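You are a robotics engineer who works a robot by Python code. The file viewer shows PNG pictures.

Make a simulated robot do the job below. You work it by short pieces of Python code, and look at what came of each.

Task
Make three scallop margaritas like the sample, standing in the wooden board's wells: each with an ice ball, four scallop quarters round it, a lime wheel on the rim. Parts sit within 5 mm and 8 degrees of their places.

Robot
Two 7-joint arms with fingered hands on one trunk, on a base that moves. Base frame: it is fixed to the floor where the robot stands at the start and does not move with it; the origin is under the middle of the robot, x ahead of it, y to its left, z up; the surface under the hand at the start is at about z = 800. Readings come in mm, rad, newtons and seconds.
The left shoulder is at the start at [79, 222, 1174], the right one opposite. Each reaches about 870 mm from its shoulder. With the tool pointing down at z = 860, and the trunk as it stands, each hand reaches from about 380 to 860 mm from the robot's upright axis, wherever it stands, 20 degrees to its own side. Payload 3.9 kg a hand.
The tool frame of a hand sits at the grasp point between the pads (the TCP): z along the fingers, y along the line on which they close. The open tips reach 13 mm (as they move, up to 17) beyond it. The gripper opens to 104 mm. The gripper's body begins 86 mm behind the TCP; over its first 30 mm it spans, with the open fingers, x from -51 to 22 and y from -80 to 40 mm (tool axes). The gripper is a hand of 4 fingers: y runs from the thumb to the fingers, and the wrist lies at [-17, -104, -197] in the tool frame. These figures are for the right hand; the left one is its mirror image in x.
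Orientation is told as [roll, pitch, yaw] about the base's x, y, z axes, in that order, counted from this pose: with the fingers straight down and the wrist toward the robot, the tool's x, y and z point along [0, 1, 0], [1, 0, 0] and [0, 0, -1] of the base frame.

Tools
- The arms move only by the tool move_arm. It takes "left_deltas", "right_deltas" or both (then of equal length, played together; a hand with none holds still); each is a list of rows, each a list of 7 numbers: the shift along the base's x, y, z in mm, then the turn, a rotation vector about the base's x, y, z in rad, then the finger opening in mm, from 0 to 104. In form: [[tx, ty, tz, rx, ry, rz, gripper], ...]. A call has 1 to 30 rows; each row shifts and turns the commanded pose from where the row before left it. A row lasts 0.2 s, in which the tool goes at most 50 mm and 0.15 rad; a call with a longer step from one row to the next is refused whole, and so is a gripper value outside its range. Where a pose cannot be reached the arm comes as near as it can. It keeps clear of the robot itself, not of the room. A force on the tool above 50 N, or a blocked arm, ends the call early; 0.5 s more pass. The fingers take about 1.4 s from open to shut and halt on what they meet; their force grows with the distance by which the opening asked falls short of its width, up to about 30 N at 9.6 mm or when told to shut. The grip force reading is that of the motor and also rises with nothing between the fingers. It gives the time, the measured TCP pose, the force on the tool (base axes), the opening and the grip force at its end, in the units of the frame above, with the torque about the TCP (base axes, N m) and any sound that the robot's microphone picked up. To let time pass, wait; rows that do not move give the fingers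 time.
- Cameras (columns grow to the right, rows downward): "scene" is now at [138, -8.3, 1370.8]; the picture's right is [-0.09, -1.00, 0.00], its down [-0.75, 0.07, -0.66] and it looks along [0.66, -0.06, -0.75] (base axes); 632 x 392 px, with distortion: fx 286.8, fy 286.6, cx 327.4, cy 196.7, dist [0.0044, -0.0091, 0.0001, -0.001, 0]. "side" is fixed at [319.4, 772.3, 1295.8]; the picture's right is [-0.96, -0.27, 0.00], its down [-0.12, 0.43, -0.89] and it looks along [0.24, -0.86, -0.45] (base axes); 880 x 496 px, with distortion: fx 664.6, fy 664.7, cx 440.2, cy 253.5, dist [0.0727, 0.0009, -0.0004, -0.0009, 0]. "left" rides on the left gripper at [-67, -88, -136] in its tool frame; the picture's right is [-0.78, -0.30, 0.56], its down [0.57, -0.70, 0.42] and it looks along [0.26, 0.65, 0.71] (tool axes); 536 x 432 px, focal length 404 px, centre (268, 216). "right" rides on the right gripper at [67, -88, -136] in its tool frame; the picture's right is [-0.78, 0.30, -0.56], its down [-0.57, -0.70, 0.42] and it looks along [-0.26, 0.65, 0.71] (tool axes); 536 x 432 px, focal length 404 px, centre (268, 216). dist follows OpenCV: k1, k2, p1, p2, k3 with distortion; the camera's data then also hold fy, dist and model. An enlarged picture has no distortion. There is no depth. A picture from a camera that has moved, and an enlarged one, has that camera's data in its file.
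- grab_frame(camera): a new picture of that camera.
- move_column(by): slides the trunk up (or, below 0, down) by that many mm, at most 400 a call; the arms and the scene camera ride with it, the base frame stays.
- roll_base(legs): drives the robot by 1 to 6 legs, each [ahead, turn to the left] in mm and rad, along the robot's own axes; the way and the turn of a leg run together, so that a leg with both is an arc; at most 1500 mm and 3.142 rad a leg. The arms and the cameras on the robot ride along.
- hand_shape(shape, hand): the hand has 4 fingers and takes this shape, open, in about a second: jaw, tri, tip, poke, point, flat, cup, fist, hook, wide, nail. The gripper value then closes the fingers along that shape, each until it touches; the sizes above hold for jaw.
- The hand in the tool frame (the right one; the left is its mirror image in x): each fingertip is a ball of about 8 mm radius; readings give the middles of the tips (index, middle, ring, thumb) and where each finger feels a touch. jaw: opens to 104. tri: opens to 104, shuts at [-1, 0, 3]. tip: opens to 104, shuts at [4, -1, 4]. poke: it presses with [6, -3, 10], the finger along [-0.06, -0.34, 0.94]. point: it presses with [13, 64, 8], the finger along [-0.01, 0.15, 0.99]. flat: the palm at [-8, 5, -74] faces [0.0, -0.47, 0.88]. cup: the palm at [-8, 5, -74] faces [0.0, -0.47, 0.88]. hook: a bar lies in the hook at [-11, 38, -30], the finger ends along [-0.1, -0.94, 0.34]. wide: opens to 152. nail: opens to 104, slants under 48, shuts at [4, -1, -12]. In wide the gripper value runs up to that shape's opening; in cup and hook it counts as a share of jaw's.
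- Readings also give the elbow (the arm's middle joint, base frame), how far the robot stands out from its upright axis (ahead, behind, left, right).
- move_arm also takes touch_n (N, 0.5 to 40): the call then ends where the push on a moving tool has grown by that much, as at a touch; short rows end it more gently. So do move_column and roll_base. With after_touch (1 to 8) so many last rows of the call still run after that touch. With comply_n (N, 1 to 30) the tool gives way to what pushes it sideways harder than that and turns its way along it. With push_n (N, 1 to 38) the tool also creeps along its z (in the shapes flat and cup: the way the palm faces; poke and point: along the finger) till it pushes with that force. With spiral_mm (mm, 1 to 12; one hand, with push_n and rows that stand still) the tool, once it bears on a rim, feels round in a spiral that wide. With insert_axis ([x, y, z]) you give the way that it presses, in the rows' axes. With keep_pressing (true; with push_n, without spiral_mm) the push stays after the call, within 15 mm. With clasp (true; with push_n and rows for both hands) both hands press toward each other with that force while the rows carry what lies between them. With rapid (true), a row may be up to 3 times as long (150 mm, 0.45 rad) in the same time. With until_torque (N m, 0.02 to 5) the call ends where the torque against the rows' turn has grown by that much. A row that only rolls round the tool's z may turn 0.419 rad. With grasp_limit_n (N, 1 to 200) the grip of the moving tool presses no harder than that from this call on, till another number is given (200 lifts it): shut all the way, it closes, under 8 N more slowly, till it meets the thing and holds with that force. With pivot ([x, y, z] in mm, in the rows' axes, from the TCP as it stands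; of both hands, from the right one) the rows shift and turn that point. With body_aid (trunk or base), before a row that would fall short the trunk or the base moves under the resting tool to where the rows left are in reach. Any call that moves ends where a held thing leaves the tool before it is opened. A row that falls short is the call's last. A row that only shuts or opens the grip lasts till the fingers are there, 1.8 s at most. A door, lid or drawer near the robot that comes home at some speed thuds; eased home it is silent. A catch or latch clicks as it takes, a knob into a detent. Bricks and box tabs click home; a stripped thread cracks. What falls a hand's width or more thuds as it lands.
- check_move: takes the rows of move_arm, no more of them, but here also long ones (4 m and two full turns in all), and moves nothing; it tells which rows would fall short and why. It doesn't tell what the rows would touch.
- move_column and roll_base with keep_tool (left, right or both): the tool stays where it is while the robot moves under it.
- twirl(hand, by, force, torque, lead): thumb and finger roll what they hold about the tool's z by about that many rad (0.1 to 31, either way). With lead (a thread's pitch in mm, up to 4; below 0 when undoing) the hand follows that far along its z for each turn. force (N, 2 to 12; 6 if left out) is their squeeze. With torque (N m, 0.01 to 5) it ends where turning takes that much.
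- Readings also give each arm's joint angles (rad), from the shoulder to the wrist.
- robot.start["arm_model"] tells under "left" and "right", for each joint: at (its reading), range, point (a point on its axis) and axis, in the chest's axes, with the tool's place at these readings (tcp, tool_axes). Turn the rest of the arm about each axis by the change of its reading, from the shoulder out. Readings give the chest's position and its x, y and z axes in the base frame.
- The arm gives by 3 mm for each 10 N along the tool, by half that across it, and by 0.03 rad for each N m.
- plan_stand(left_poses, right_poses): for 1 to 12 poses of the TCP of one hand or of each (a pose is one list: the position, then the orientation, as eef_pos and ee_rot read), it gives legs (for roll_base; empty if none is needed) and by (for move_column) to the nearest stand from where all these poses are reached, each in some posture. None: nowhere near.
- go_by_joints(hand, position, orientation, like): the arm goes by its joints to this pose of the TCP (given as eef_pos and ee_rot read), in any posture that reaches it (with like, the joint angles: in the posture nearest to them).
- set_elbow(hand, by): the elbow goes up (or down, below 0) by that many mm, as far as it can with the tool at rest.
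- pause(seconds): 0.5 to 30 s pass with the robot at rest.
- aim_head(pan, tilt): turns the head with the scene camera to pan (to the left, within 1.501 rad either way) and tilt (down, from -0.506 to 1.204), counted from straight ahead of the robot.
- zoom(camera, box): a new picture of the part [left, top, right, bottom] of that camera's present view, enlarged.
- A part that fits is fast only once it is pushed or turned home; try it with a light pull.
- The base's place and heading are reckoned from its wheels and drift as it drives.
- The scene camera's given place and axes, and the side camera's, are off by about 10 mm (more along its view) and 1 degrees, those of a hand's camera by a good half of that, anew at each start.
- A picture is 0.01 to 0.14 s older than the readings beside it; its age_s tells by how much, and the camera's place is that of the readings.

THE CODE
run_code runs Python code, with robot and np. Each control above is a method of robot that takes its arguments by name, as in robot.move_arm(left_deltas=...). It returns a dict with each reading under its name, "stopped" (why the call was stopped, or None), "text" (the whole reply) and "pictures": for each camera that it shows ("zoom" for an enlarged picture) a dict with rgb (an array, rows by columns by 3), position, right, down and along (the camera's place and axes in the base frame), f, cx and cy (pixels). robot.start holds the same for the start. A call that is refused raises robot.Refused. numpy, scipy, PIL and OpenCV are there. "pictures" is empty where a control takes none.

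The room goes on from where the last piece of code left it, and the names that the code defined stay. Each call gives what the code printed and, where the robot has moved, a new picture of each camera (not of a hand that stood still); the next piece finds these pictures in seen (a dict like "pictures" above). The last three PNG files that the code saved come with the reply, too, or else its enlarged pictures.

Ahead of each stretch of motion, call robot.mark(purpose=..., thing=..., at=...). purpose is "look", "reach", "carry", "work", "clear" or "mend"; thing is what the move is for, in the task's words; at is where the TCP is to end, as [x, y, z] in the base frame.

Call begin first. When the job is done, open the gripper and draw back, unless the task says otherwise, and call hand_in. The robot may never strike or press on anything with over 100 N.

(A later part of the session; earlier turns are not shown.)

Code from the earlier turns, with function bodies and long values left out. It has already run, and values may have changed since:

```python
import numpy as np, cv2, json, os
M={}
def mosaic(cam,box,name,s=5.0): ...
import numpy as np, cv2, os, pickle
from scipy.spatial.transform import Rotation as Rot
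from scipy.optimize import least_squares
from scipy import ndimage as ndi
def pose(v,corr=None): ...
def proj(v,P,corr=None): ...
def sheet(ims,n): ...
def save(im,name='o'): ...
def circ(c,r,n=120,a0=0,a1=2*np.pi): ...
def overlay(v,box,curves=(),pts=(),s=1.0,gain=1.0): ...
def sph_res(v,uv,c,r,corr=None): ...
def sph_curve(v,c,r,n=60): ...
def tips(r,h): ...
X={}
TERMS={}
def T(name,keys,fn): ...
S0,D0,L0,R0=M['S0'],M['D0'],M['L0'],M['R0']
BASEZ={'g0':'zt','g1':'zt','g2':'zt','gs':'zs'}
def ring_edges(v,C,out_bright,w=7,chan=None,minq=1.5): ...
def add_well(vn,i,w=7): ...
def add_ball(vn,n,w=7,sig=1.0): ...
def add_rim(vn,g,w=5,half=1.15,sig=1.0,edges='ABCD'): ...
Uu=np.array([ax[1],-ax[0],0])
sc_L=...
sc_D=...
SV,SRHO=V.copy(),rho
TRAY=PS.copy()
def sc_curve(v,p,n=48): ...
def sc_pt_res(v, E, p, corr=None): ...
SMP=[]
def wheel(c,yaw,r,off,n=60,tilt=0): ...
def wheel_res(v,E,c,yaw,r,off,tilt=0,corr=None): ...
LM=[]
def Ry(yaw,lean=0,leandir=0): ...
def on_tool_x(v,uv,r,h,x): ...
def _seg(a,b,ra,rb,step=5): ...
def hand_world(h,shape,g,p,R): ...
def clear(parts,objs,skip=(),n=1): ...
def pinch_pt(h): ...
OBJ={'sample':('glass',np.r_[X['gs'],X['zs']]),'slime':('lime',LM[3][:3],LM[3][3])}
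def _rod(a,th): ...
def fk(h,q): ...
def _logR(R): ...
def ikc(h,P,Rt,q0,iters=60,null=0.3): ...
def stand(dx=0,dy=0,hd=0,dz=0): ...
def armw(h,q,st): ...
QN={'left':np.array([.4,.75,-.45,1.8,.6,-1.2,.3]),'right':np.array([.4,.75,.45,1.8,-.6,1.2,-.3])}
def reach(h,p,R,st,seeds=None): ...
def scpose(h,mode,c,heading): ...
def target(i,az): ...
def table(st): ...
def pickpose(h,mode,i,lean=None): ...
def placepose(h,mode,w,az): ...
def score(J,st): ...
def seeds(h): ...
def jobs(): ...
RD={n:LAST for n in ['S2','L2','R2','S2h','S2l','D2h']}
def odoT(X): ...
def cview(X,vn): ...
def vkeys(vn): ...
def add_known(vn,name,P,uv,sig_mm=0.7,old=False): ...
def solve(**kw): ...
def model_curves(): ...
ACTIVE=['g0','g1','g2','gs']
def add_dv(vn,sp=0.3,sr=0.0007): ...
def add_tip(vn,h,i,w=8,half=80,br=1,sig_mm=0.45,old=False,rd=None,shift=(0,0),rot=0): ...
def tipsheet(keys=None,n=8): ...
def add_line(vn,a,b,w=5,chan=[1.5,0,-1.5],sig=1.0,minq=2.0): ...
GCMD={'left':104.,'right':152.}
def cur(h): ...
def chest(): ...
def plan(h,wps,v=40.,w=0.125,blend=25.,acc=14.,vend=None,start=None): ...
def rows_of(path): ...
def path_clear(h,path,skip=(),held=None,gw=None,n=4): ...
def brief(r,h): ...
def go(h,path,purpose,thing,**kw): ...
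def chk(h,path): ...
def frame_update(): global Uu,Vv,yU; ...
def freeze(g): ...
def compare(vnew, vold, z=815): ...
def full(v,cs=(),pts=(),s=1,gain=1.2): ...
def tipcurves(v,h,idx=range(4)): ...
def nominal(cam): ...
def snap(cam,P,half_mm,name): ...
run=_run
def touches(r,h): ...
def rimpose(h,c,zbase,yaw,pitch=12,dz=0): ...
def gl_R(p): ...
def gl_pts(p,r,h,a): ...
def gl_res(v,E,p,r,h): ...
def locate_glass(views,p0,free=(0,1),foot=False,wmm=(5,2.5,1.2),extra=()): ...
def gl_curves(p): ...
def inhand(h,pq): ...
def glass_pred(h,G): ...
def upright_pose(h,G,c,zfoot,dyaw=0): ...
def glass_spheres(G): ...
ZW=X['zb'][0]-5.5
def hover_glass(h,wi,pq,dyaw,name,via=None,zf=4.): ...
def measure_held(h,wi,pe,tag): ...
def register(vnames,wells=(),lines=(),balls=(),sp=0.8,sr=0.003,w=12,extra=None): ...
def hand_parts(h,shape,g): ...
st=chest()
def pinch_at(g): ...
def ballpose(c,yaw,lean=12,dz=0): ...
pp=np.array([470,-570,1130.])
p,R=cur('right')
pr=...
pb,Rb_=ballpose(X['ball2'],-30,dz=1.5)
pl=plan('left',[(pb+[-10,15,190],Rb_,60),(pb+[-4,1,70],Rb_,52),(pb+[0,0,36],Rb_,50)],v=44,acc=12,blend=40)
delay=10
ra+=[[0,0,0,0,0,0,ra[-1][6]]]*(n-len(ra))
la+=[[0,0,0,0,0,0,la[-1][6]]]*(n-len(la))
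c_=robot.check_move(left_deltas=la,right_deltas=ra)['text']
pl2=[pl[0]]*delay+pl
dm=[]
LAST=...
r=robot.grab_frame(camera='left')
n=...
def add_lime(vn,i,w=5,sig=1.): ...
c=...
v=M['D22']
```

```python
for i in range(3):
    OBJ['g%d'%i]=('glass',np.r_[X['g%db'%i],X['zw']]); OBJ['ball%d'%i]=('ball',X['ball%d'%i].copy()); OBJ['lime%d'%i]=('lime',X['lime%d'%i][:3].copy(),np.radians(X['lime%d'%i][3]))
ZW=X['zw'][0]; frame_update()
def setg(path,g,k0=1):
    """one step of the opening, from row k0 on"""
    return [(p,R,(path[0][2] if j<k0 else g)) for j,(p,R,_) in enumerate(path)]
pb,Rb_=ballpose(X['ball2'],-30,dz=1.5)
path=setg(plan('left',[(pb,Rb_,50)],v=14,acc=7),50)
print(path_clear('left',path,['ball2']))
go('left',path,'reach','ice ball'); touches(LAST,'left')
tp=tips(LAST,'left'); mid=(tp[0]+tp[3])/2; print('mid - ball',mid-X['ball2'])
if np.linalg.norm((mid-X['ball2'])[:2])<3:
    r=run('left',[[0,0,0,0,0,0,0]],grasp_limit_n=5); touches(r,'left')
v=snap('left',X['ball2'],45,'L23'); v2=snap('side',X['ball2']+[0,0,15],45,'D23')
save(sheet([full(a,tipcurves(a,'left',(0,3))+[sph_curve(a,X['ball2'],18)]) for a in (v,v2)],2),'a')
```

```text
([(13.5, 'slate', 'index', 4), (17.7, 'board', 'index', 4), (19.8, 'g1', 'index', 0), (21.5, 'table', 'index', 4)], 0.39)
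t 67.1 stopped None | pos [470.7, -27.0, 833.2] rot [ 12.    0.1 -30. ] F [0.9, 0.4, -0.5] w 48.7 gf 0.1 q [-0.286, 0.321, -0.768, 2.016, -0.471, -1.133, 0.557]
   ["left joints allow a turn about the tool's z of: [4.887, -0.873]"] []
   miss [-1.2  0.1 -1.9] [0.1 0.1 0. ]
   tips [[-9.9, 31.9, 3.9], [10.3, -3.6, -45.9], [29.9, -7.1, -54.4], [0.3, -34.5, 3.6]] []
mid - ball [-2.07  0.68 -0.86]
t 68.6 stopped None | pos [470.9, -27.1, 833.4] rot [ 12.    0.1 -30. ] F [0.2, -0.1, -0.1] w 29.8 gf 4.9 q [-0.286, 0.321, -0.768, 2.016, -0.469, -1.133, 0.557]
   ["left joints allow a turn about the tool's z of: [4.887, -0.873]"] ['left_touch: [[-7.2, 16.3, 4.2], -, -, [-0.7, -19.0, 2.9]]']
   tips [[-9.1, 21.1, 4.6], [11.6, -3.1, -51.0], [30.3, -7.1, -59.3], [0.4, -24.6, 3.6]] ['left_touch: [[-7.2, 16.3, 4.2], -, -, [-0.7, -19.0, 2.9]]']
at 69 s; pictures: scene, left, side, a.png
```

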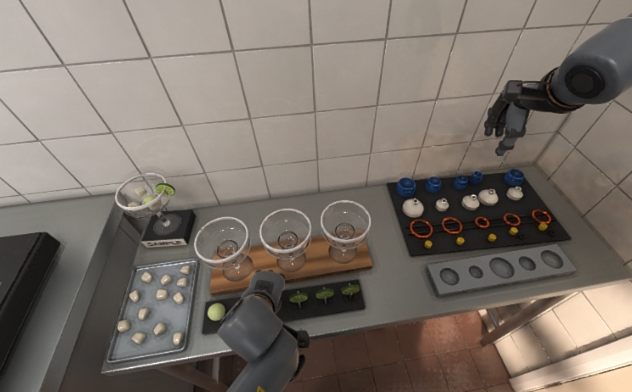

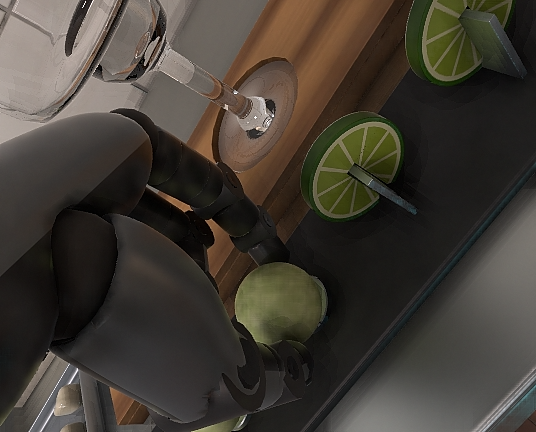

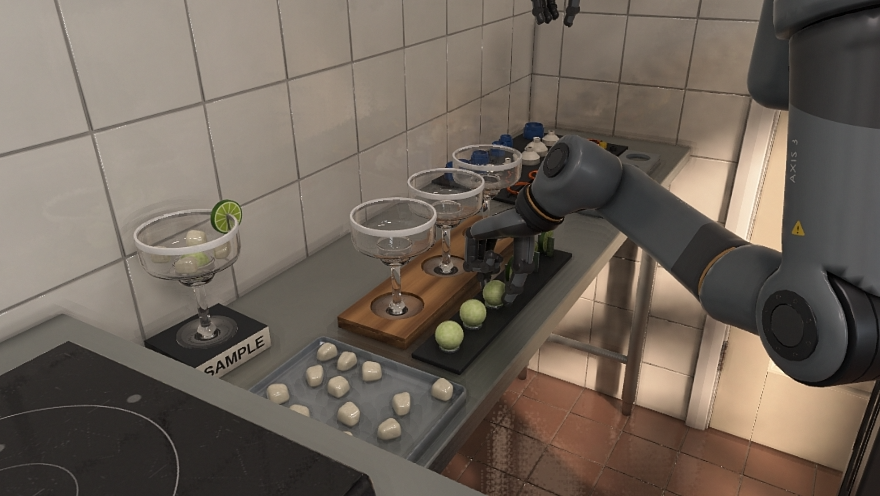

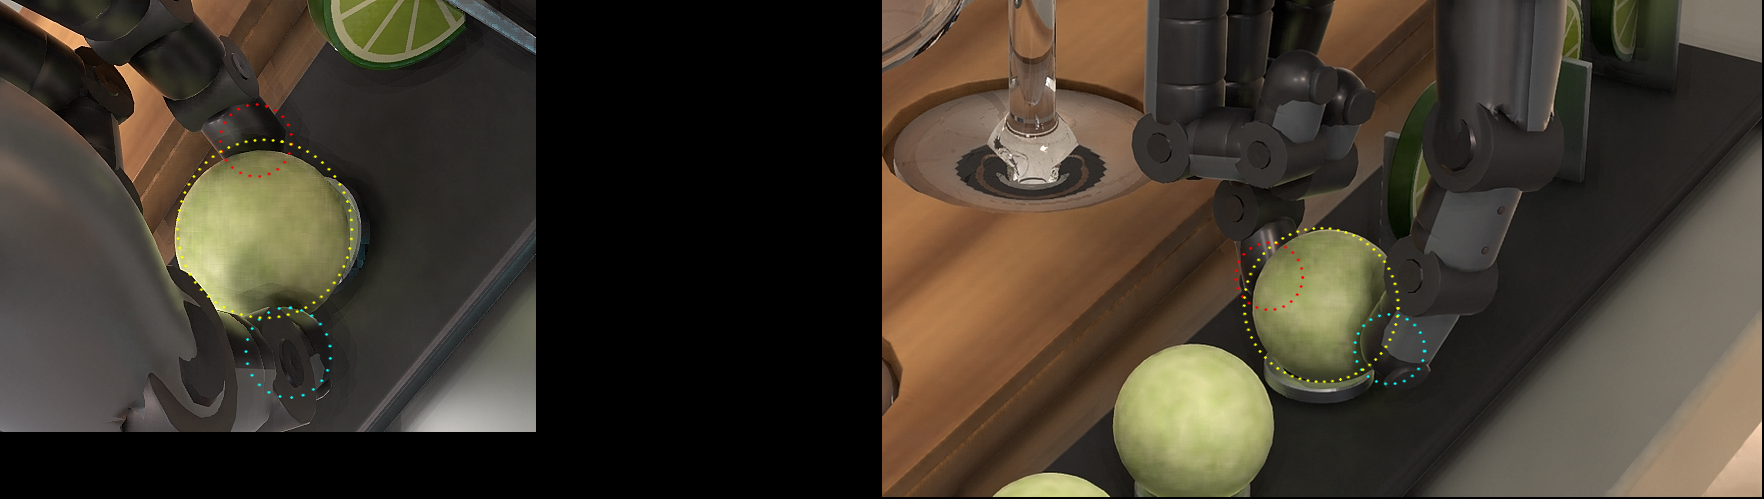

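```python
def hand_parts(h,shape,g):
    s=(g-23)/81.; L=lambda a,b:np.array(a,float)+(np.array(b,float)-np.array(a,float))*s
    tp=shape=='tip'; P={}
    def chain(pts,rad): return np.vstack([_seg(a,b,r1,r2,4) for a,b,r1,r2 in zip(pts[:-1],pts[1:],rad[:-1],rad[1:])])
    P['index']=chain([[-13,29,-84],L([-11,35.5,-33.5],[-12.5,45.5,-37.8]),L([-9.5,28.5,-9],[-12.5,54.4,-13.8]),L([-8.5,19.3,4.3],[-12.3,59,3])],[10,9.3,8.8,7.3])
    P['thumb']=chain([[0,-29,-92],L([0,-35.5,-46],[0,-41.5,-53.4]),L([0,-29,-14.5],[0,-53,-20.7]),L([0,-21,3.5],[0,-59.6,1])],[14,12,9.5,7.8])
    if tp: P['mid']=chain([[11,30,-84],[11,27,-32],[11,-1,-33],[11,-3.4,-48]],[10,9.5,9,8])
    else: P['mid']=chain([[11,30,-84],L([11,39,-33],[11,53,-40]),L([11,31,-8],[11,59,-13]),L([11,20,4],[11,60,4])],[10,9.3,8.8,7.7])
    if shape in('tip','tri'): P['ring']=chain([[37,28,-82],[33,25,-35],[31,-3,-39],[30,-7,-56]],[11,9.5,9,8])
    else: P['ring']=chain([[37,28,-82],L([34,38,-37],[36,54,-44]),L([32,30,-12],[35.5,60,-17]),L([31,19.6,0],[35,60,0])],[10,9.3,8.8,7.7])
    ax=np.array([0,-.6,-.8]); e1=np.array([1.,0,0]); e2=np.cross(ax,e1); th=np.linspace(0,6.283,16,endpoint=False)[:,None]
    fl=np.vstack([np.hstack([np.array([17,-54,-130])+ax*t+r_*(np.cos(th)*e1+np.sin(th)*e2),np.full((16,1),6.)]) for t,r_ in ((3,27),(14,35),(26,35))])
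    P['palm']=np.vstack([_seg([x,22,-88],[x*.7+4,-50,-122],14,19,10) for x in (-10,12,35)]+[fl,_seg([17,-86,-172],[17,-104,-197],41,46,15)])
    P['cam']=np.vstack([_seg([-69,-93,-142],[-72,-101,-151],17,17,6),_seg([-70,-100,-150],[-20,-80,-150],8,8,15)])
    if h=='right':
        for a in P.values(): a[:,0]*=-1
    return P
v=M['D23']; print('ring PIP,DIP',on_tool_x(v,[(1158-882,155),(1259-882,156)],LAST,'left',41),'iDIP',on_tool_x(v,(1235-882,208),LAST,'left',-.5),'thumb',on_tool_x(v,[(1414-882,274)],LAST,'left',9),on_tool_x(v,[(1455-882,150)],LAST,'left',11))
def pinch_mid():
    t=np.array(LAST['left_fingertips']); return (t[0]+t[3])/2
def ball_carry(i,yaw=-30):
    m=pinch_mid(); p,R=cur('left'); R2=Ry(yaw,12,yaw-90); c=np.r_[X['g%db'%i],ZW+115]; p2=c-R2@m
    up=np.r_[p[:2]-8*Uu[:2],1000]
    path=plan('left',[(p+[0,0,40]-2*Uu,R,0),(up,R,0),(np.r_[p2[:2],1003],R2,0),(p2+[0,0,25],R2,0),(p2,R2,0)],v=38,acc=10,blend=36,vend=7)
    path=[(a,b,0.) for a,b,_ in path]
    print(len(path),path_clear('left',path,['ball%d'%i,'slate','table'],np.r_[m,18][None],gw=30,n=5),chk('left',path)[:22]); return path
GCMD['left']=0.
path=ball_carry(2)
```

```text
ring PIP,DIP [[ 41.    19.32 -34.45]
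 [ 41.    -9.49 -44.55]] iDIP [ -0.5   27.92 -11.7 ] thumb [[  9.   -33.74 -19.99]] [[ 11.   -39.77 -52.36]]
18 ([(1.1, 'g2', 'index', 16), (5.7, 'g2', 'held', 16), (22.0, 'g1', 'index', 3), (22.6, 'lime0', 'held', 1), (23.4, 'g1', 'held', 9)], 0.12) every row is in reach
at 69 s; pictures: scene, side
```

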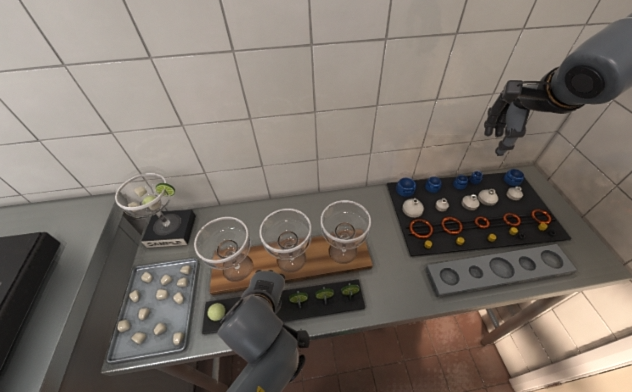

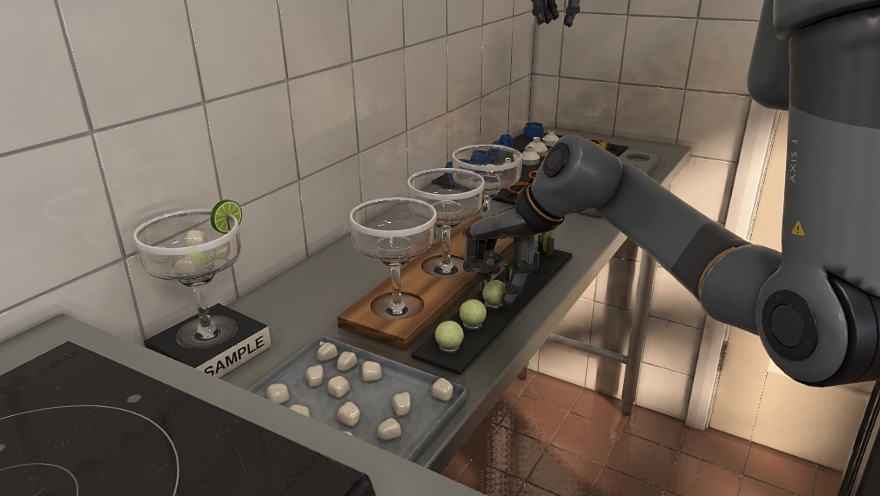

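```python
def ball_carry(i,yaw=-30,h=116.5):
    m=pinch_mid(); p,R=cur('left'); R2=Ry(yaw,12,yaw-90); c=np.r_[X['g%db'%i],ZW+h]; p2=c-R2@m
    up=np.r_[p[:2]-8*Uu[:2],1000]
    path=plan('left',[(p+[0,0,40]-2*Uu,R,0),(up,R,0),(np.r_[p2[:2],1003],R2,0),(p2+[0,0,25],R2,0),(p2,R2,0)],v=38,acc=10,blend=36,vend=6)
    path=[(a,b,0.) for a,b,_ in path]; c_=chk('left',path)
    print(len(path),path_clear('left',path,['ball%d'%i,'slate','table'],np.r_[m,18][None],gw=30,n=4),c_[:22]); assert c_.startswith('every'); return path
def brief(r,h):
    print('t',r['t'],'STOP '+r['stopped'] if r['stopped'] else '','| pos',r[h+'_eef_pos'],'rot',np.degrees(r[h+'_ee_rot']).round(1),'F',r[h+'_force'],'w',r[h+'_grip_width'],'gf',r[h+'_grip_force'],'q',np.round(r[h+'_joint angles'],2))
    extra=[l for l in r['text'].split('\n') if not any(l.startswith(k) for k in ('t:','left','right','trunk','robot x','stands','chest','head','stopped'))]
    if extra: print('  ',extra)
path=ball_carry(2)
go('left',path,'carry','ice ball'); touches(LAST,'left')
p,R=cur('left'); bc=p+R@pinch_mid(); print('ball rel glass',bc-np.r_[X['g2b'],ZW])
def ball_fit(views,c0):
    c=np.array(c0,float)
    for w in (4,2):
        obs=[]
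        for v in views:
            px=v['f']/np.linalg.norm(c-pose(v)[0]); E=ring_edges(v,sph_curve(v,c,18,80),-1,max(3,w*px),chan=[0,1.5,-1.3],minq=1.5)
            if len(E)>8: obs.append((v,E,px))
        s=least_squares(lambda q:np.concatenate([sph_res(v,E,q,18)/px for v,E,px in obs]+[(q-c0)*.1]),c,loss='cauchy',f_scale=.3); c=s.x
    return c
vs=[snap(cam,bc,65,n) for cam,n in (('left','L24'),('side','D24'))]
print('seen',ball_fit(vs,bc)-np.r_[X['g2b'],ZW])
save(sheet([full(a,model_curves()+[sph_curve(a,bc,18)]) for a in vs],2),'a')
```

```text
18 ([(2.6, 'g2', 'index', 16), (6.4, 'g2', 'held', 16), (21.8, 'g1', 'index', 3), (22.6, 'lime0', 'held', 1)], 0.12) every row is in reach

t 72.4  | pos [532.4, -239.0, 935.7] rot [ 12.    0.1 -30. ] F [0.1, 0.6, 0.0] w 29.6 gf 5.1 q [ 0.69  0.22 -1.15  1.65  0.05 -1.54  1.04]
   miss [-0.6 -0.4  0.8] [0.1 0.1 0. ]
   tips [[-9.1, 21.1, 4.6], [10.5, -2.5, -56.3], [30.0, -4.8, -63.1], [1.3, -24.6, 2.8]] ['left_touch: [[-6.9, 15.7, 4.1], -, -, [-0.5, -19.3, 2.5]]']
ball rel glass [ -0.4   -0.08 117.81]
seen [ -1.35  -0.03 118.72]
at 72 s; pictures: scene, left, side, a.png
```

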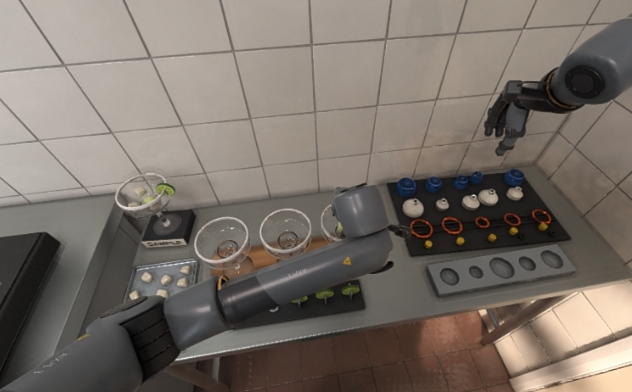

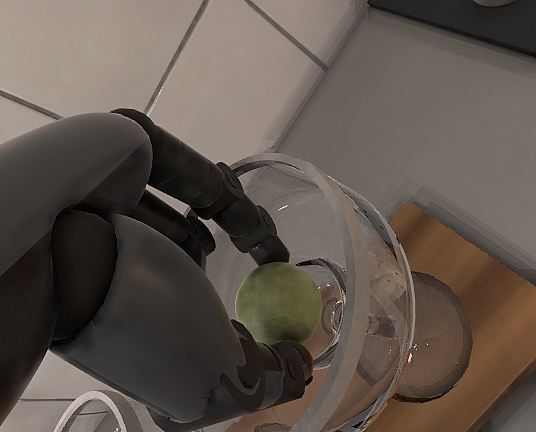

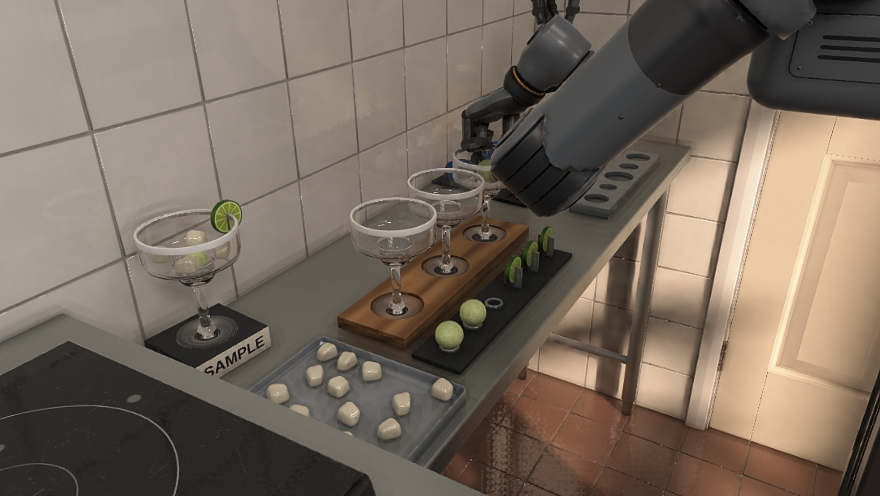

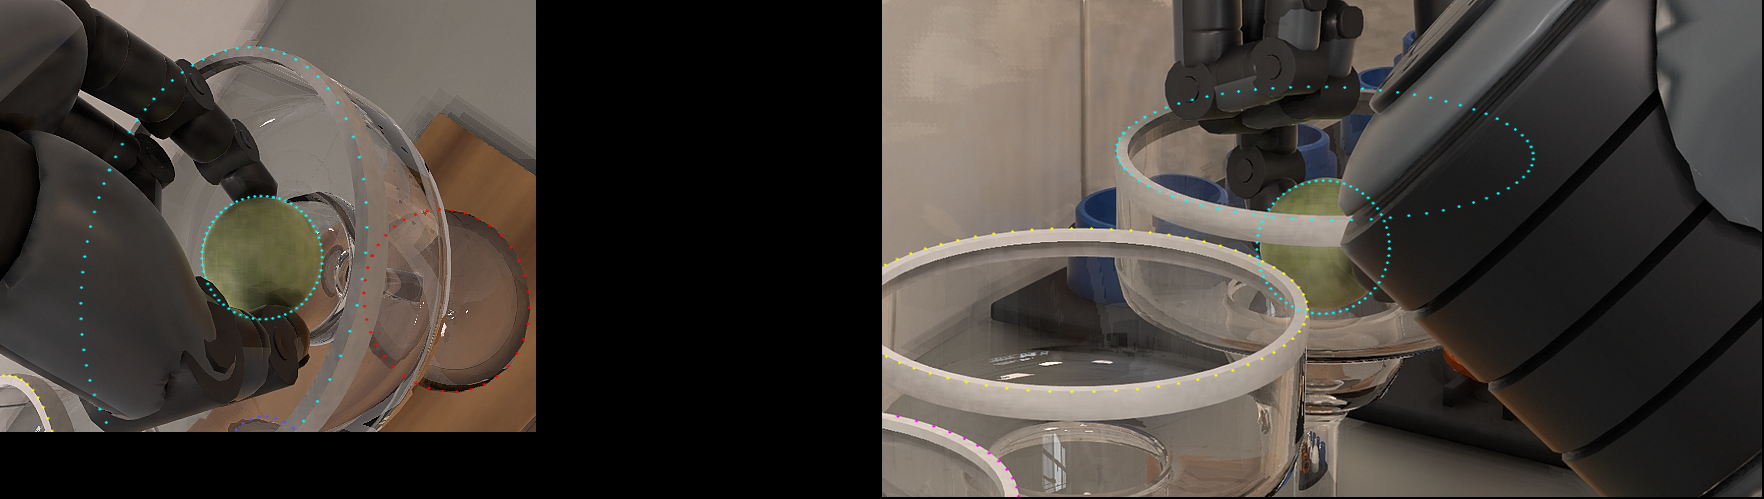

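```python
def ball_drop():
    p,R=cur('left'); hh=(p+R@pinch_mid())[2]-ZW; dz=min(113.8-hh,0)
    r=run('left',[[0,0,dz*.6,0,0,0,0],[0,0,dz*.4,0,0,0,0]],touch_n=2.5)
    robot.mark(purpose='clear',thing='ice ball',at=[float(x) for x in p+[0,0,60]])
    r=run('left',[[0,0,0,0,0,0,41]]); touches(r,'left')
def ball_reach(i,yaw=-30):
    p,R=cur('left'); Rb_=Ry(yaw,12,yaw-90); pb=X['ball%d'%i]+[0,0,2]-Rb_@[-4.4,-1.5,4]
    path=plan('left',[(p+[0,0,62],R,41),(np.r_[pb[:2]-10*Uu[:2],1000],Rb_,48),(pb+[0,0,60]-3*Uu,Rb_,48),(pb+[0,0,30],Rb_,48)],v=42,acc=12,blend=36,vend=9)
    path=setg(path,48,4); c_=chk('left',path); print(len(path),path_clear('left',path,['slate','table'],n=4),c_[:22]); assert c_.startswith('every'); return path,pb,Rb_
ball_drop()
OBJ['ball2']=('ball',np.r_[X['g2b'],ZW+101.5])
path,pb,Rb_=ball_reach(1)
go('left',path,'reach','ice ball')
vs=[snap(cam,X['ball1'],45,n) for cam,n in (('left','L25'),('side','D25'))]
print('ball1 seen',ball_fit(vs,X['ball1'])-X['ball1'])
v=snap('scene',np.r_[X['g2b'],925],70,'S25'); print(locate_glass([v],np.r_[X['g2b'],ZW+145.3,0,0]),X['g2b'])
save(sheet([full(v,[sph_curve(v,OBJ['ball2'][1],18)]),full(vs[0],[sph_curve(vs[0],X['ball1'],18)])],2),'a')
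```

```text
t 73.6 STOP stopped in row 2 (left hand): the force on the tool changed by as much as was asked; the commanded pose now lies on the row's line, as far along as the tool got | pos [533.4, -242.2, 933.3] rot [ 12.   0. -30.] F [0.6, -0.8, 0.6] w 29.6 gf 5.2 q [ 0.69  0.21 -1.15  1.64  0.05 -1.54  1.04]
t 74.8  | pos [532.1, -240.4, 933.6] rot [ 12.   0. -30.] F [0.0, -0.2, 0.6] w 41.3 gf 0.1 q [ 0.69  0.22 -1.15  1.64  0.05 -1.54  1.04]
   tips [[-9.7, 27.2, 3.9], [10.5, -2.5, -56.3], [30.0, -4.8, -63.1], [2.0, -30.5, 2.7]] ['left_touch: [[-13.7, 28.6, 12.3], -, -, -]']
16 ([(2.7, 'g2', 'index', 0), (7.0, 'g0', 'ring', 14), (7.6, 'ball2', 'thumb', 0), (20.3, 'ball1', 'index', 14)], np.float64(-62.71)) every row is in reach

t 78.7  | pos [490.7, 30.4, 864.2] rot [ 12.1  -0.1 -30. ] F [-0.6, 0.2, 1.0] w 46.9 gf 0.1 q [-0.33  0.48 -0.65  2.19 -0.31 -1.14  0.49]
   miss [ 1.5 -1.2 -2.1] [ 0.  -0.1 -0. ]
ball1 seen [ 0.13 -0.02  0.1 ]
(array([ 529.88, -240.88,  958.76,    0.  ,    0.  ]), 183, 191) [ 529.75 -240.68]
at 79 s; pictures: scene, left, side, a.png
```

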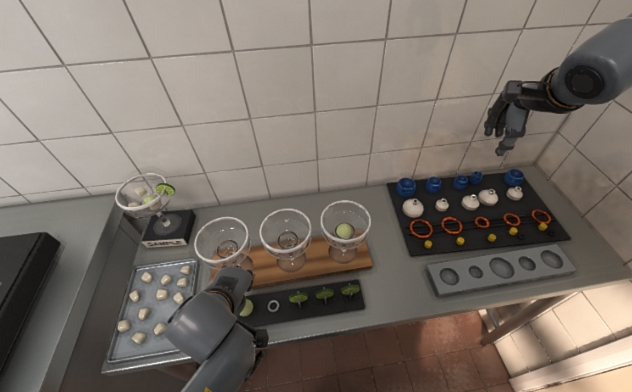

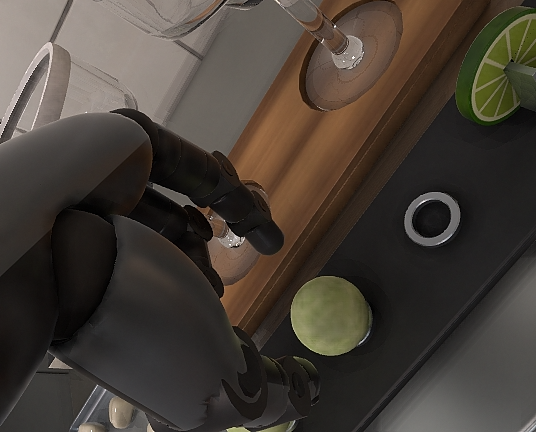

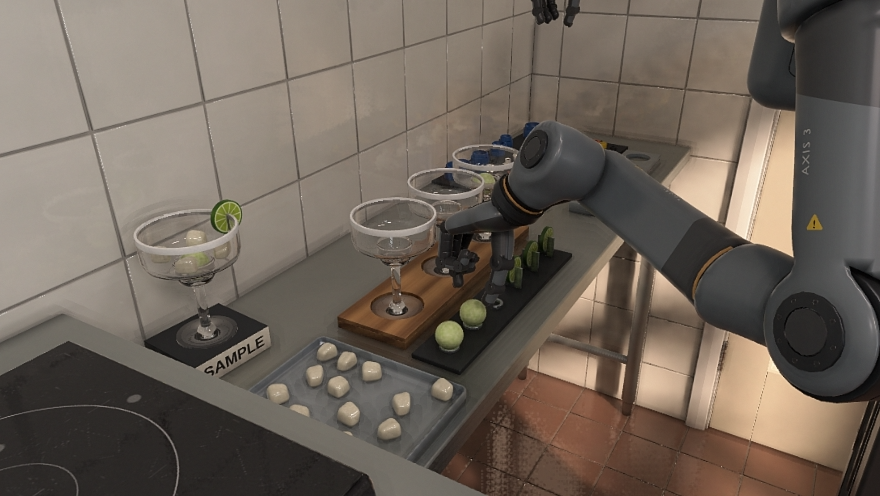

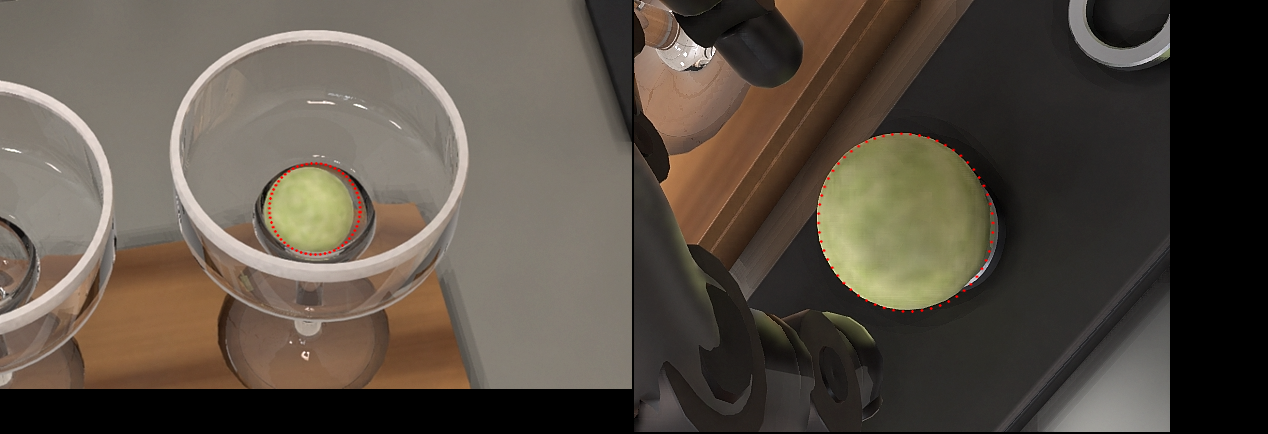

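```python
import re
def cmd_err(h):
    t=robot.check_move(**{h+'_deltas':[[0,0,0,0,0,0,GCMD[h]]]})['text']; l=[x for x in t.split('\n') if x.startswith(h+' fingertips')][0]
    return (tips(LAST,h)-np.array(json.loads(l[l.index('[['):]))).mean(0)
print('measured - commanded',cmd_err('left'))
def ball_grab(i,pb,Rb_):
    path=setg(plan('left',[(pb,Rb_,48)],v=14,acc=7),48)
    go('left',path,'reach','ice ball'); tp=tips(LAST,'left'); d=(tp[0]+tp[3])/2-X['ball%d'%i]; print('mid - ball',d,'err',cmd_err('left'))
    assert np.linalg.norm(d[:2])<3.5 and not LAST['stopped']
    r=run('left',[[0,0,0,0,0,0,0]],grasp_limit_n=5); touches(r,'left'); assert 26<r['left_grip_width']<34
ball_grab(1,pb,Rb_)
go('left',ball_carry(1,h=118),'carry','ice ball'); print('err',cmd_err('left'))
p,R=cur('left'); bc=p+R@pinch_mid(); print('ball rel glass',bc-np.r_[X['g1b'],ZW])
vs=[snap(cam,bc,65,n) for cam,n in (('left','L26'),('side','D26'))]
print('seen',ball_fit(vs,bc)-np.r_[X['g1b'],ZW])
save(sheet([full(a,model_curves()+[sph_curve(a,bc,18)]) for a in vs],2),'a')
```

```text
measured - commanded [-0.   -1.42 -0.82]
t 79.9  | pos [489.5, 31.9, 837.4] rot [ 12.1  -0.1 -30. ] F [0.2, 0.3, 0.1] w 46.9 gf 0.0 q [-0.34  0.47 -0.66  2.11 -0.34 -1.06  0.52]
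   miss [0.3 0.3 1.1] [ 0.  -0.1 -0. ]
mid - ball [ 1.48 -0.71  3.41] err [ 0.55 -1.42  0.38]
t 81.4  | pos [489.5, 32.0, 837.4] rot [ 12.1  -0.1 -30. ] F [0.3, -0.2, 0.8] w 32.4 gf 4.8 q [-0.34  0.47 -0.66  2.11 -0.34 -1.06  0.52]
   tips [[-8.9, 22.7, 4.5], [11.1, -3.4, -51.5], [29.0, -7.2, -59.2], [0.0, -24.8, 2.7]] ['left_touch: [[-7.7, 16.8, 4.6], -, -, [-0.3, -18.2, 3.2]]']
17 ([(3.7, 'g1', 'index', 15), (7.1, 'g0', 'ring', 0), (7.2, 'g1', 'held', 15), (25.7, 'board', 'index', 0)], np.float64(-3.1)) every row is in reach

t 85.0  | pos [564.7, -106.6, 934.8] rot [ 12.1   0.  -30. ] F [-0.5, 0.2, -0.2] w 32.4 gf 5.7 q [ 0.19  0.22 -0.74  1.92 -0.22 -1.46  0.52]
   miss [-0.3  0.2 -1.1] [ 0.1 -0.  -0. ]
err [-0.32 -0.8  -0.62]
ball rel glass [ -0.3    0.19 116.88]
seen [ -1.02   0.39 114.4 ]
at 85 s; pictures: scene, left, side, a.png
```

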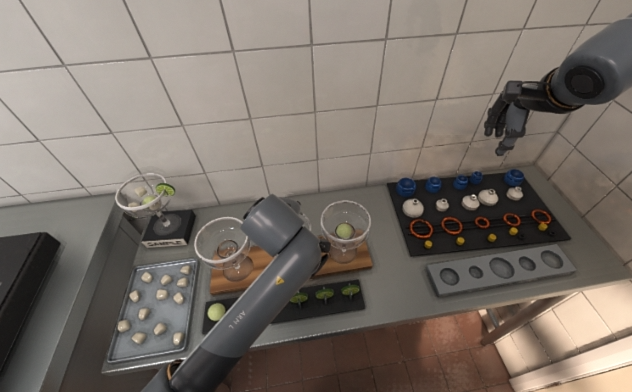

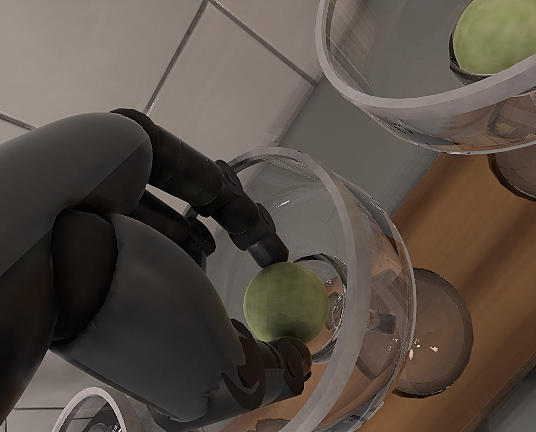

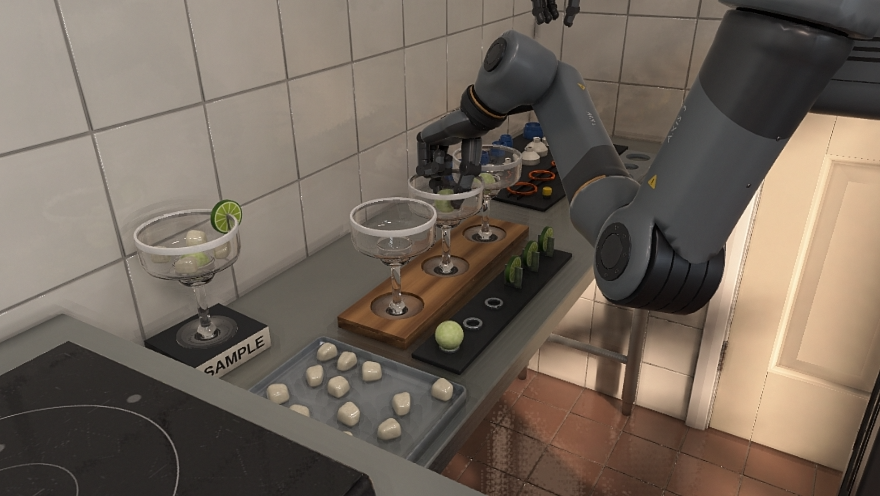

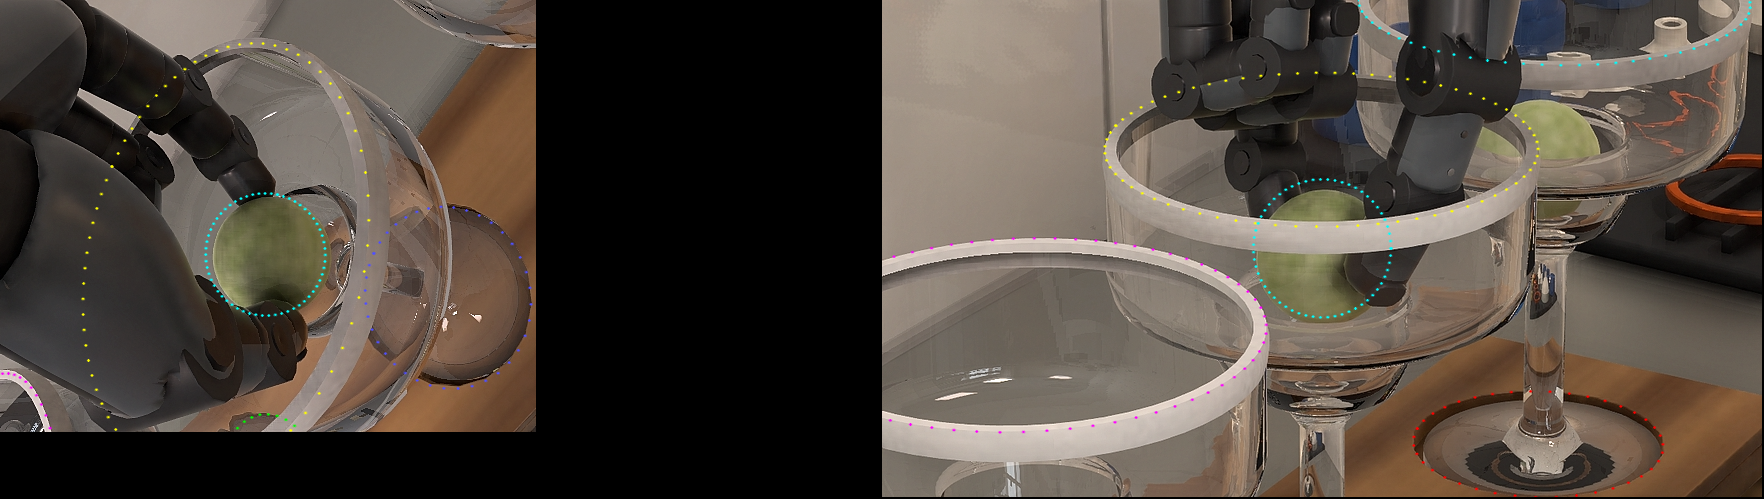

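```python
ERRS=[np.array(e) for e in ([0,-1.42,-.82],[.55,-1.42,.38],[-.32,-.8,-.62])]
def start_l():
    e=cmd_err('left'); ERRS.append(e); p,R=cur('left'); return p-.6*(e-np.mean(ERRS,0)),R
robot.mark(purpose='clear',thing='ice ball',at=[float(x) for x in cur('left')[0]+[0,0,60]])
r=run('left',[[0,0,0,0,0,0,41]]); touches(r,'left')
OBJ['ball1']=('ball',np.r_[X['g1b'],ZW+101.5])
path,pb,Rb_=ball_reach(0)
go('left',path,'reach','ice ball')
vs=[snap(cam,X['ball0'],45,n) for cam,n in (('left','L27'),('side','D27'))]
d=ball_fit(vs,X['ball0'])-X['ball0']; print('ball0 seen',d); assert np.linalg.norm(d)<1.5
ball_grab(0,pb,Rb_)
go('left',ball_carry(0,h=117.5),'carry','ice ball'); print('err',cmd_err('left'))
p,R=cur('left'); bc=p+R@pinch_mid(); print('ball rel glass',bc-np.r_[X['g0b'],ZW])
vs=[snap(cam,bc,65,n) for cam,n in (('left','L28'),('side','D28'))]
print('seen',ball_fit(vs,bc)-np.r_[X['g0b'],ZW])
save(sheet([full(a,model_curves()+[sph_curve(a,bc,18)]) for a in vs],2),'a')
```

```text
t 86.3  | pos [564.5, -105.9, 935.7] rot [ 12.1  -0.1 -30. ] F [0.7, 0.2, -0.2] w 39.9 gf 0.0 q [ 0.19  0.22 -0.74  1.92 -0.22 -1.46  0.52]
   tips [[-9.6, 26.4, 3.3], [10.9, -2.6, -46.9], [29.6, -7.2, -55.1], [-0.3, -29.6, 3.0]] []
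15 ([(5.6, 'g1', 'index', 0), (8.2, 'ball1', 'index', 0), (11.4, 'g0', 'index', 11), (20.3, 'ball0', 'index', 13)], np.float64(-33.64)) every row is in reach

t 89.9  | pos [505.7, 90.5, 866.2] rot [ 11.7   0.1 -30.1] F [0.2, 0.1, 0.1] w 46.7 gf 0.1 q [-0.5   0.25 -0.38  2.23 -0.19 -1.06  0.07]
   miss [ 0.  -0.8 -0.1] [-0.2  0.2 -0.1]
ball0 seen [ 0.17 -0.38 -0.34]
t 91.2  | pos [504.8, 92.0, 834.2] rot [ 11.7   0.1 -30.1] F [0.0, -0.5, 0.4] w 46.7 gf 0.1 q [-0.5   0.24 -0.38  2.14 -0.2  -0.96  0.09]
   miss [-0.9  0.7 -2.1] [-0.2  0.2 -0.1]
mid - ball [-0.33 -0.55 -0.4 ] err [-1.21 -0.12 -2.04]
t 92.5  | pos [505.0, 91.7, 834.4] rot [ 11.7   0.1 -30.1] F [0.8, -0.3, 0.0] w 33.4 gf 4.6 q [-0.5   0.24 -0.38  2.14 -0.2  -0.96  0.09]
   tips [[-8.4, 22.1, 3.4], [11.0, -3.2, -49.9], [30.1, -5.7, -58.1], [0.6, -23.1, 2.6]] ['left_touch: [[-8.2, 16.9, 3.9], -, -, [-0.3, -18.4, 3.5]]']
16 ([(2.5, 'g0', 'index', 14), (6.9, 'g0', 'held', 14), (23.7, 'board', 'index', 0), (34.4, 'board', 'held', 0)], np.float64(-35.16)) every row is in reach

t 96.3  | pos [600.6, 26.6, 935.9] rot [ 12.4  -0.1 -29.5] F [0.0, -0.4, 0.0] w 32.7 gf 5.5 q [-0.05  0.23 -0.38  2.09 -0.12 -1.36  0.14]
   miss [2.2 0.3 1.2] [ 0.3 -0.3  0.5]
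err [ 1.29 -0.32 -0.07]
ball rel glass [  2.17  -0.05 117.98]
seen [  1.26   2.05 118.03]
at 96 s; pictures: scene, left, side, a.png
```

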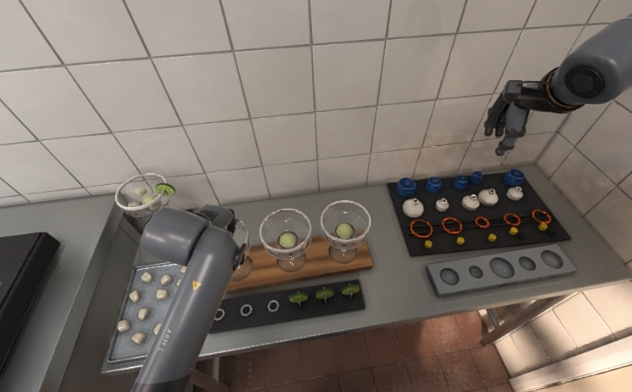

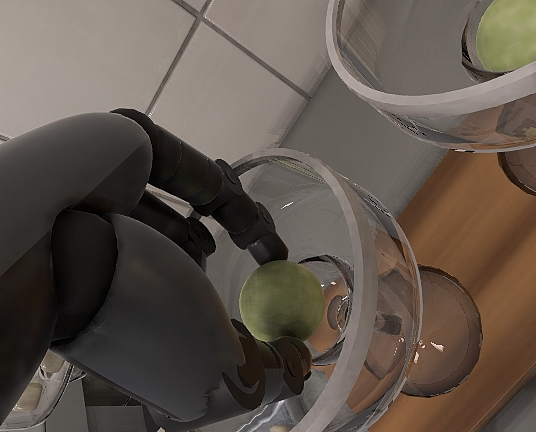

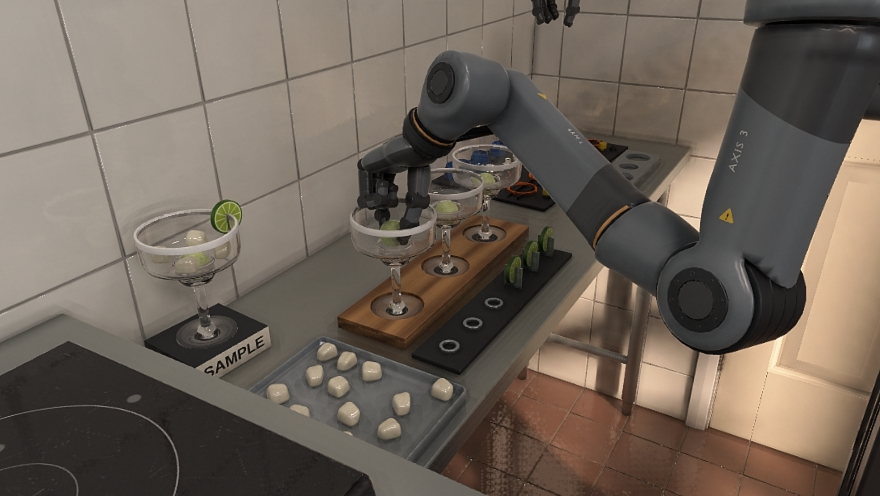

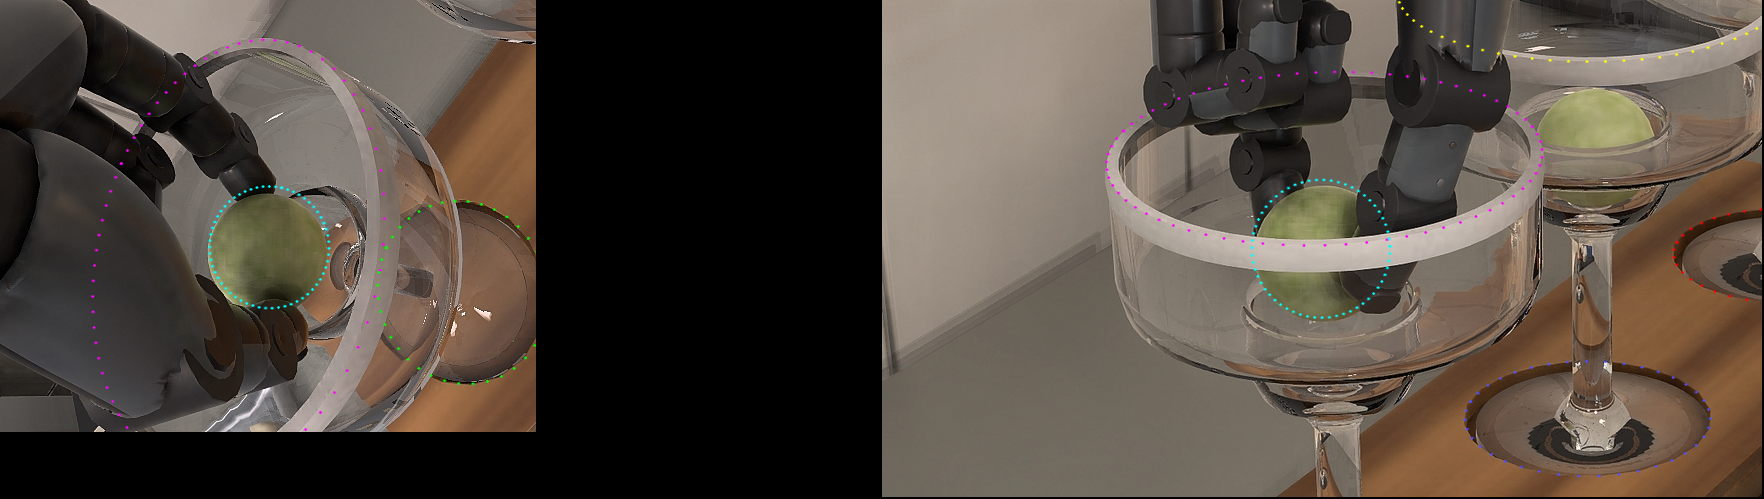

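```python
robot.mark(purpose='carry',thing='ice ball',at=[float(x) for x in cur('left')[0]+[-1,-1.3,-1.3]])
r=run('left',[[-.6,-1.3,-1.3,0,0,0,0],[0,0,0,0,0,0,41]]); OBJ['ball0']=('ball',np.r_[X['g0b'],ZW+101.5])
lib8=r'''
def sc_W(p,Rx=None):
    c,s=np.cos(p[3]),np.sin(p[3]); R=np.array([[c,-s,0],[s,c,0],[0,0,1]])
    if len(p)>4: R=R@Rot.from_rotvec([p[4],p[5],0]).as_matrix()
    return SV@R.T+p[:3]
def sc_verts(V,p): return sc_W(np.asarray(p,float))
def sc_edges(v,p,wmm,dark=45):
    t,_=pose(v); px=v['f']/np.linalg.norm(p[:3]-t); uv=sc_curve(v,p,100); w=max(wmm*px,2.5)
    im=v['rgb'].astype(np.float32); c=proj(v,p[:3]); Hh,Ww=im.shape[:2]
    g=cv2.GaussianBlur(im,(0,0),max(.7,px*.08))
    smp=lambda q:np.stack([ndi.map_coordinates(g[...,j],[q[...,1],q[...,0]],order=1,mode='nearest') for j in range(3)],-1)
    inner=smp((c+(uv-c)*np.array([.35,.55,.75])[:,None,None]).reshape(-1,2)); lum=inner.mean(1); ref=np.median(inner[lum>=np.percentile(lum,50)],0); refc=ref/ref.sum()
    Tn=np.roll(uv,-1,0)-np.roll(uv,1,0); Tn/=np.linalg.norm(Tn,axis=1,keepdims=True); N=np.stack([Tn[:,1],-Tn[:,0]],1); N*=np.sign(((uv-c)*N).sum())
    k=max(2,int(round(px*.5))); s=np.arange(-w-k-1,w+k+1.01,.5); out=[]
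    for q,n,tt in zip(uv,N,Tn):
        if not(w<q[0]<Ww-w and w<q[1]<Hh-w): continue
        pr=smp(q+s[:,None,None]*n+np.linspace(-1,1,3)[None,:,None]*tt*px*.25).mean(1)
        L=np.log(pr+8); ch=pr/pr.sum(1,keepdims=True); sim=np.linalg.norm(ch-refc,axis=1)
        d=np.linalg.norm(ndi.gaussian_filter1d(np.column_stack([L.mean(1),(ch-refc)*9]),max(1.2,px*.2),axis=0,order=1),axis=1)
        i=np.arange(2*k,len(s)-2*k); okk=(sim[i-2*k]<.035)&(pr[i-2*k].mean(1)>.42*ref.mean())&(pr[i+2*k].mean(1)>dark*ref.mean()/150)
        pk=(d[i]>=d[i-1])&(d[i]>=d[i+1]); sc=np.where(okk&pk,d[i],0)*np.exp(-.5*(s[i]/w)**2)
        if sc.max()*px*2>.12: out.append(q+s[i[np.argmax(sc)]]*n)
    return np.array(out).reshape(-1,2)
def sc_fit(views,p0,free=(0,1,3),wmm=(2.5,1.5,.9),shift=.25,prior=.03):
    p=np.array(p0,float); free=list(free); sh=np.zeros((len(views),2)); sc=np.array([1,1,1,.1,.1,.1])[free]
    for w in wmm:
        obs=[(v,sc_edges(v,p,w),v['f']/np.linalg.norm(p[:3]-pose(v)[0])) for v in views]
        def f(x):
            q=p.copy(); q[free]=x[:len(free)]; S=x[len(free):].reshape(-1,2)
            r=np.concatenate([sc_pt_res(v,E+S[j]*px,q) for j,(v,E,px) in enumerate(obs) if len(E)]+[np.zeros(0)]); fs=.2*max(w,1)
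            return np.r_[np.sign(r)*fs*np.sqrt(np.log1p((r/fs)**2)),S.ravel()*.25/shift,(q-p0)[free]/sc*prior]
        s=least_squares(f,np.r_[p[free],sh.ravel()],x_scale=np.r_[sc,np.ones(sh.size)]); p[free]=s.x[:len(free)]; sh=s.x[len(free):].reshape(-1,2)
    n=sum(len(E) for _,E,_ in obs); good=int((np.abs(s.fun[:n])<.25).sum())
    return p,(good,[len(E) for _,E,_ in obs]),obs
def sc_sheet(obs,p,size=300,half=20):
    ims=[]
    for v,E,px in obs:
        c=proj(v,p[:3]); h=half*px; ims.append(overlay(v,(c[0]-h,c[1]-h,c[0]+h,c[1]+h),[sc_curve(v,p)]+([E] if len(E) else []),s=size/2/h,gain=1.3))
    return ims
'''
open('lib8.py','w').write(lib8); exec(lib8)
Ro,to=odoT(X); TR2=[]; ims=[]
for i in range(12):
    p0=np.r_[Ro@TRAY[i][:3]+to-[0,0,1.4],TRAY[i][3]]
    vs=[M['S2'],S0]+([L0] if sc_L[i] and i!=2 else [])+([D0] if sc_D[i] and i!=5 else [])
    p,q,obs=sc_fit(vs,p0,free=range(4),shift=.5); TR2.append(p); print(i,p[:3],np.degrees(p[3]).round(1),np.degrees(p[3]-TRAY[i][3]).round(1),q)
    if i<3: ims+=sc_sheet(obs,p,160)
for i in range(4):
    p0=np.r_[Ro@SMP[i][:3]+to-[0,0,1.4],SMP[i][3]]
    p,q,obs=sc_fit([M['S2'],M['L2'],L0,D0,S0],p0,free=range(4),shift=.5); d=p[:2]-X['gs']; az=np.degrees(np.arctan2(d[1],d[0]))
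    print('sample',i,'r',np.hypot(*d).round(1),'az',az.round(1),'h',(p[2]-X['zs'][0]).round(1),'rel heading',((np.degrees(p[3])-az+180)%360-180).round(1),q); ims+=sc_sheet(obs,p,160)
save(sheet(ims,11),'a')
```

```text
t 97.9  | pos [599.3, 25.8, 935.0] rot [ 12.4  -0.1 -29.5] F [-0.3, 0.1, 0.3] w 40.9 gf 0.1 q [-0.05  0.22 -0.38  2.09 -0.12 -1.36  0.15]
0 [646.6  145.33 815.71] 65.1 0.9 (256, [84, 89, 100, 58])
1 [614.62 156.79 816.23] 78.9 0.0 (271, [93, 91, 100, 43])
2 [577.26 168.16 815.26] 201.3 1.7 (237, [97, 99, 81])
3 [638.22 193.39 816.18] 120.1 0.3 (271, [100, 95, 100, 43])
4 [601.52 203.2  818.01] 247.1 -0.5 (254, [97, 98, 73, 16])
5 [662.63 234.37 817.93] 218.0 -0.0 (250, [98, 96, 63])
6 [623.35 262.37 818.1 ] 193.5 0.1 (245, [84, 93, 89])
7 [572.6  246.09 815.96] 154.1 0.2 (278, [81, 81, 96, 52])
8 [562.05 285.6  818.76] 4.4 0.9 (176, [87, 87, 44])
9 [523.28 257.33 815.31] 44.6 0.8 (307, [87, 85, 90, 69])
10 [522.6  214.43 815.74] 119.0 1.1 (316, [88, 86, 97, 77])
11 [485.8  178.82 815.32] 158.3 -0.6 (190, [76, 75, 82])
sample 0 r 32.6 az 26.0 h 115.0 rel heading -91.0 (307, [74, 89, 97, 28, 74])
sample 1 r 33.7 az -65.7 h 114.7 rel heading -91.4 (232, [42, 64, 83, 69, 34])
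sample 2 r 35.2 az -155.5 h 114.8 rel heading -86.3 (240, [77, 82, 79, 43, 81])
sample 3 r 34.0 az 116.0 h 114.3 rel heading -91.5 (172, [49, 68, 34, 89, 30])
at 98 s; pictures: scene, left, side, a.png
```

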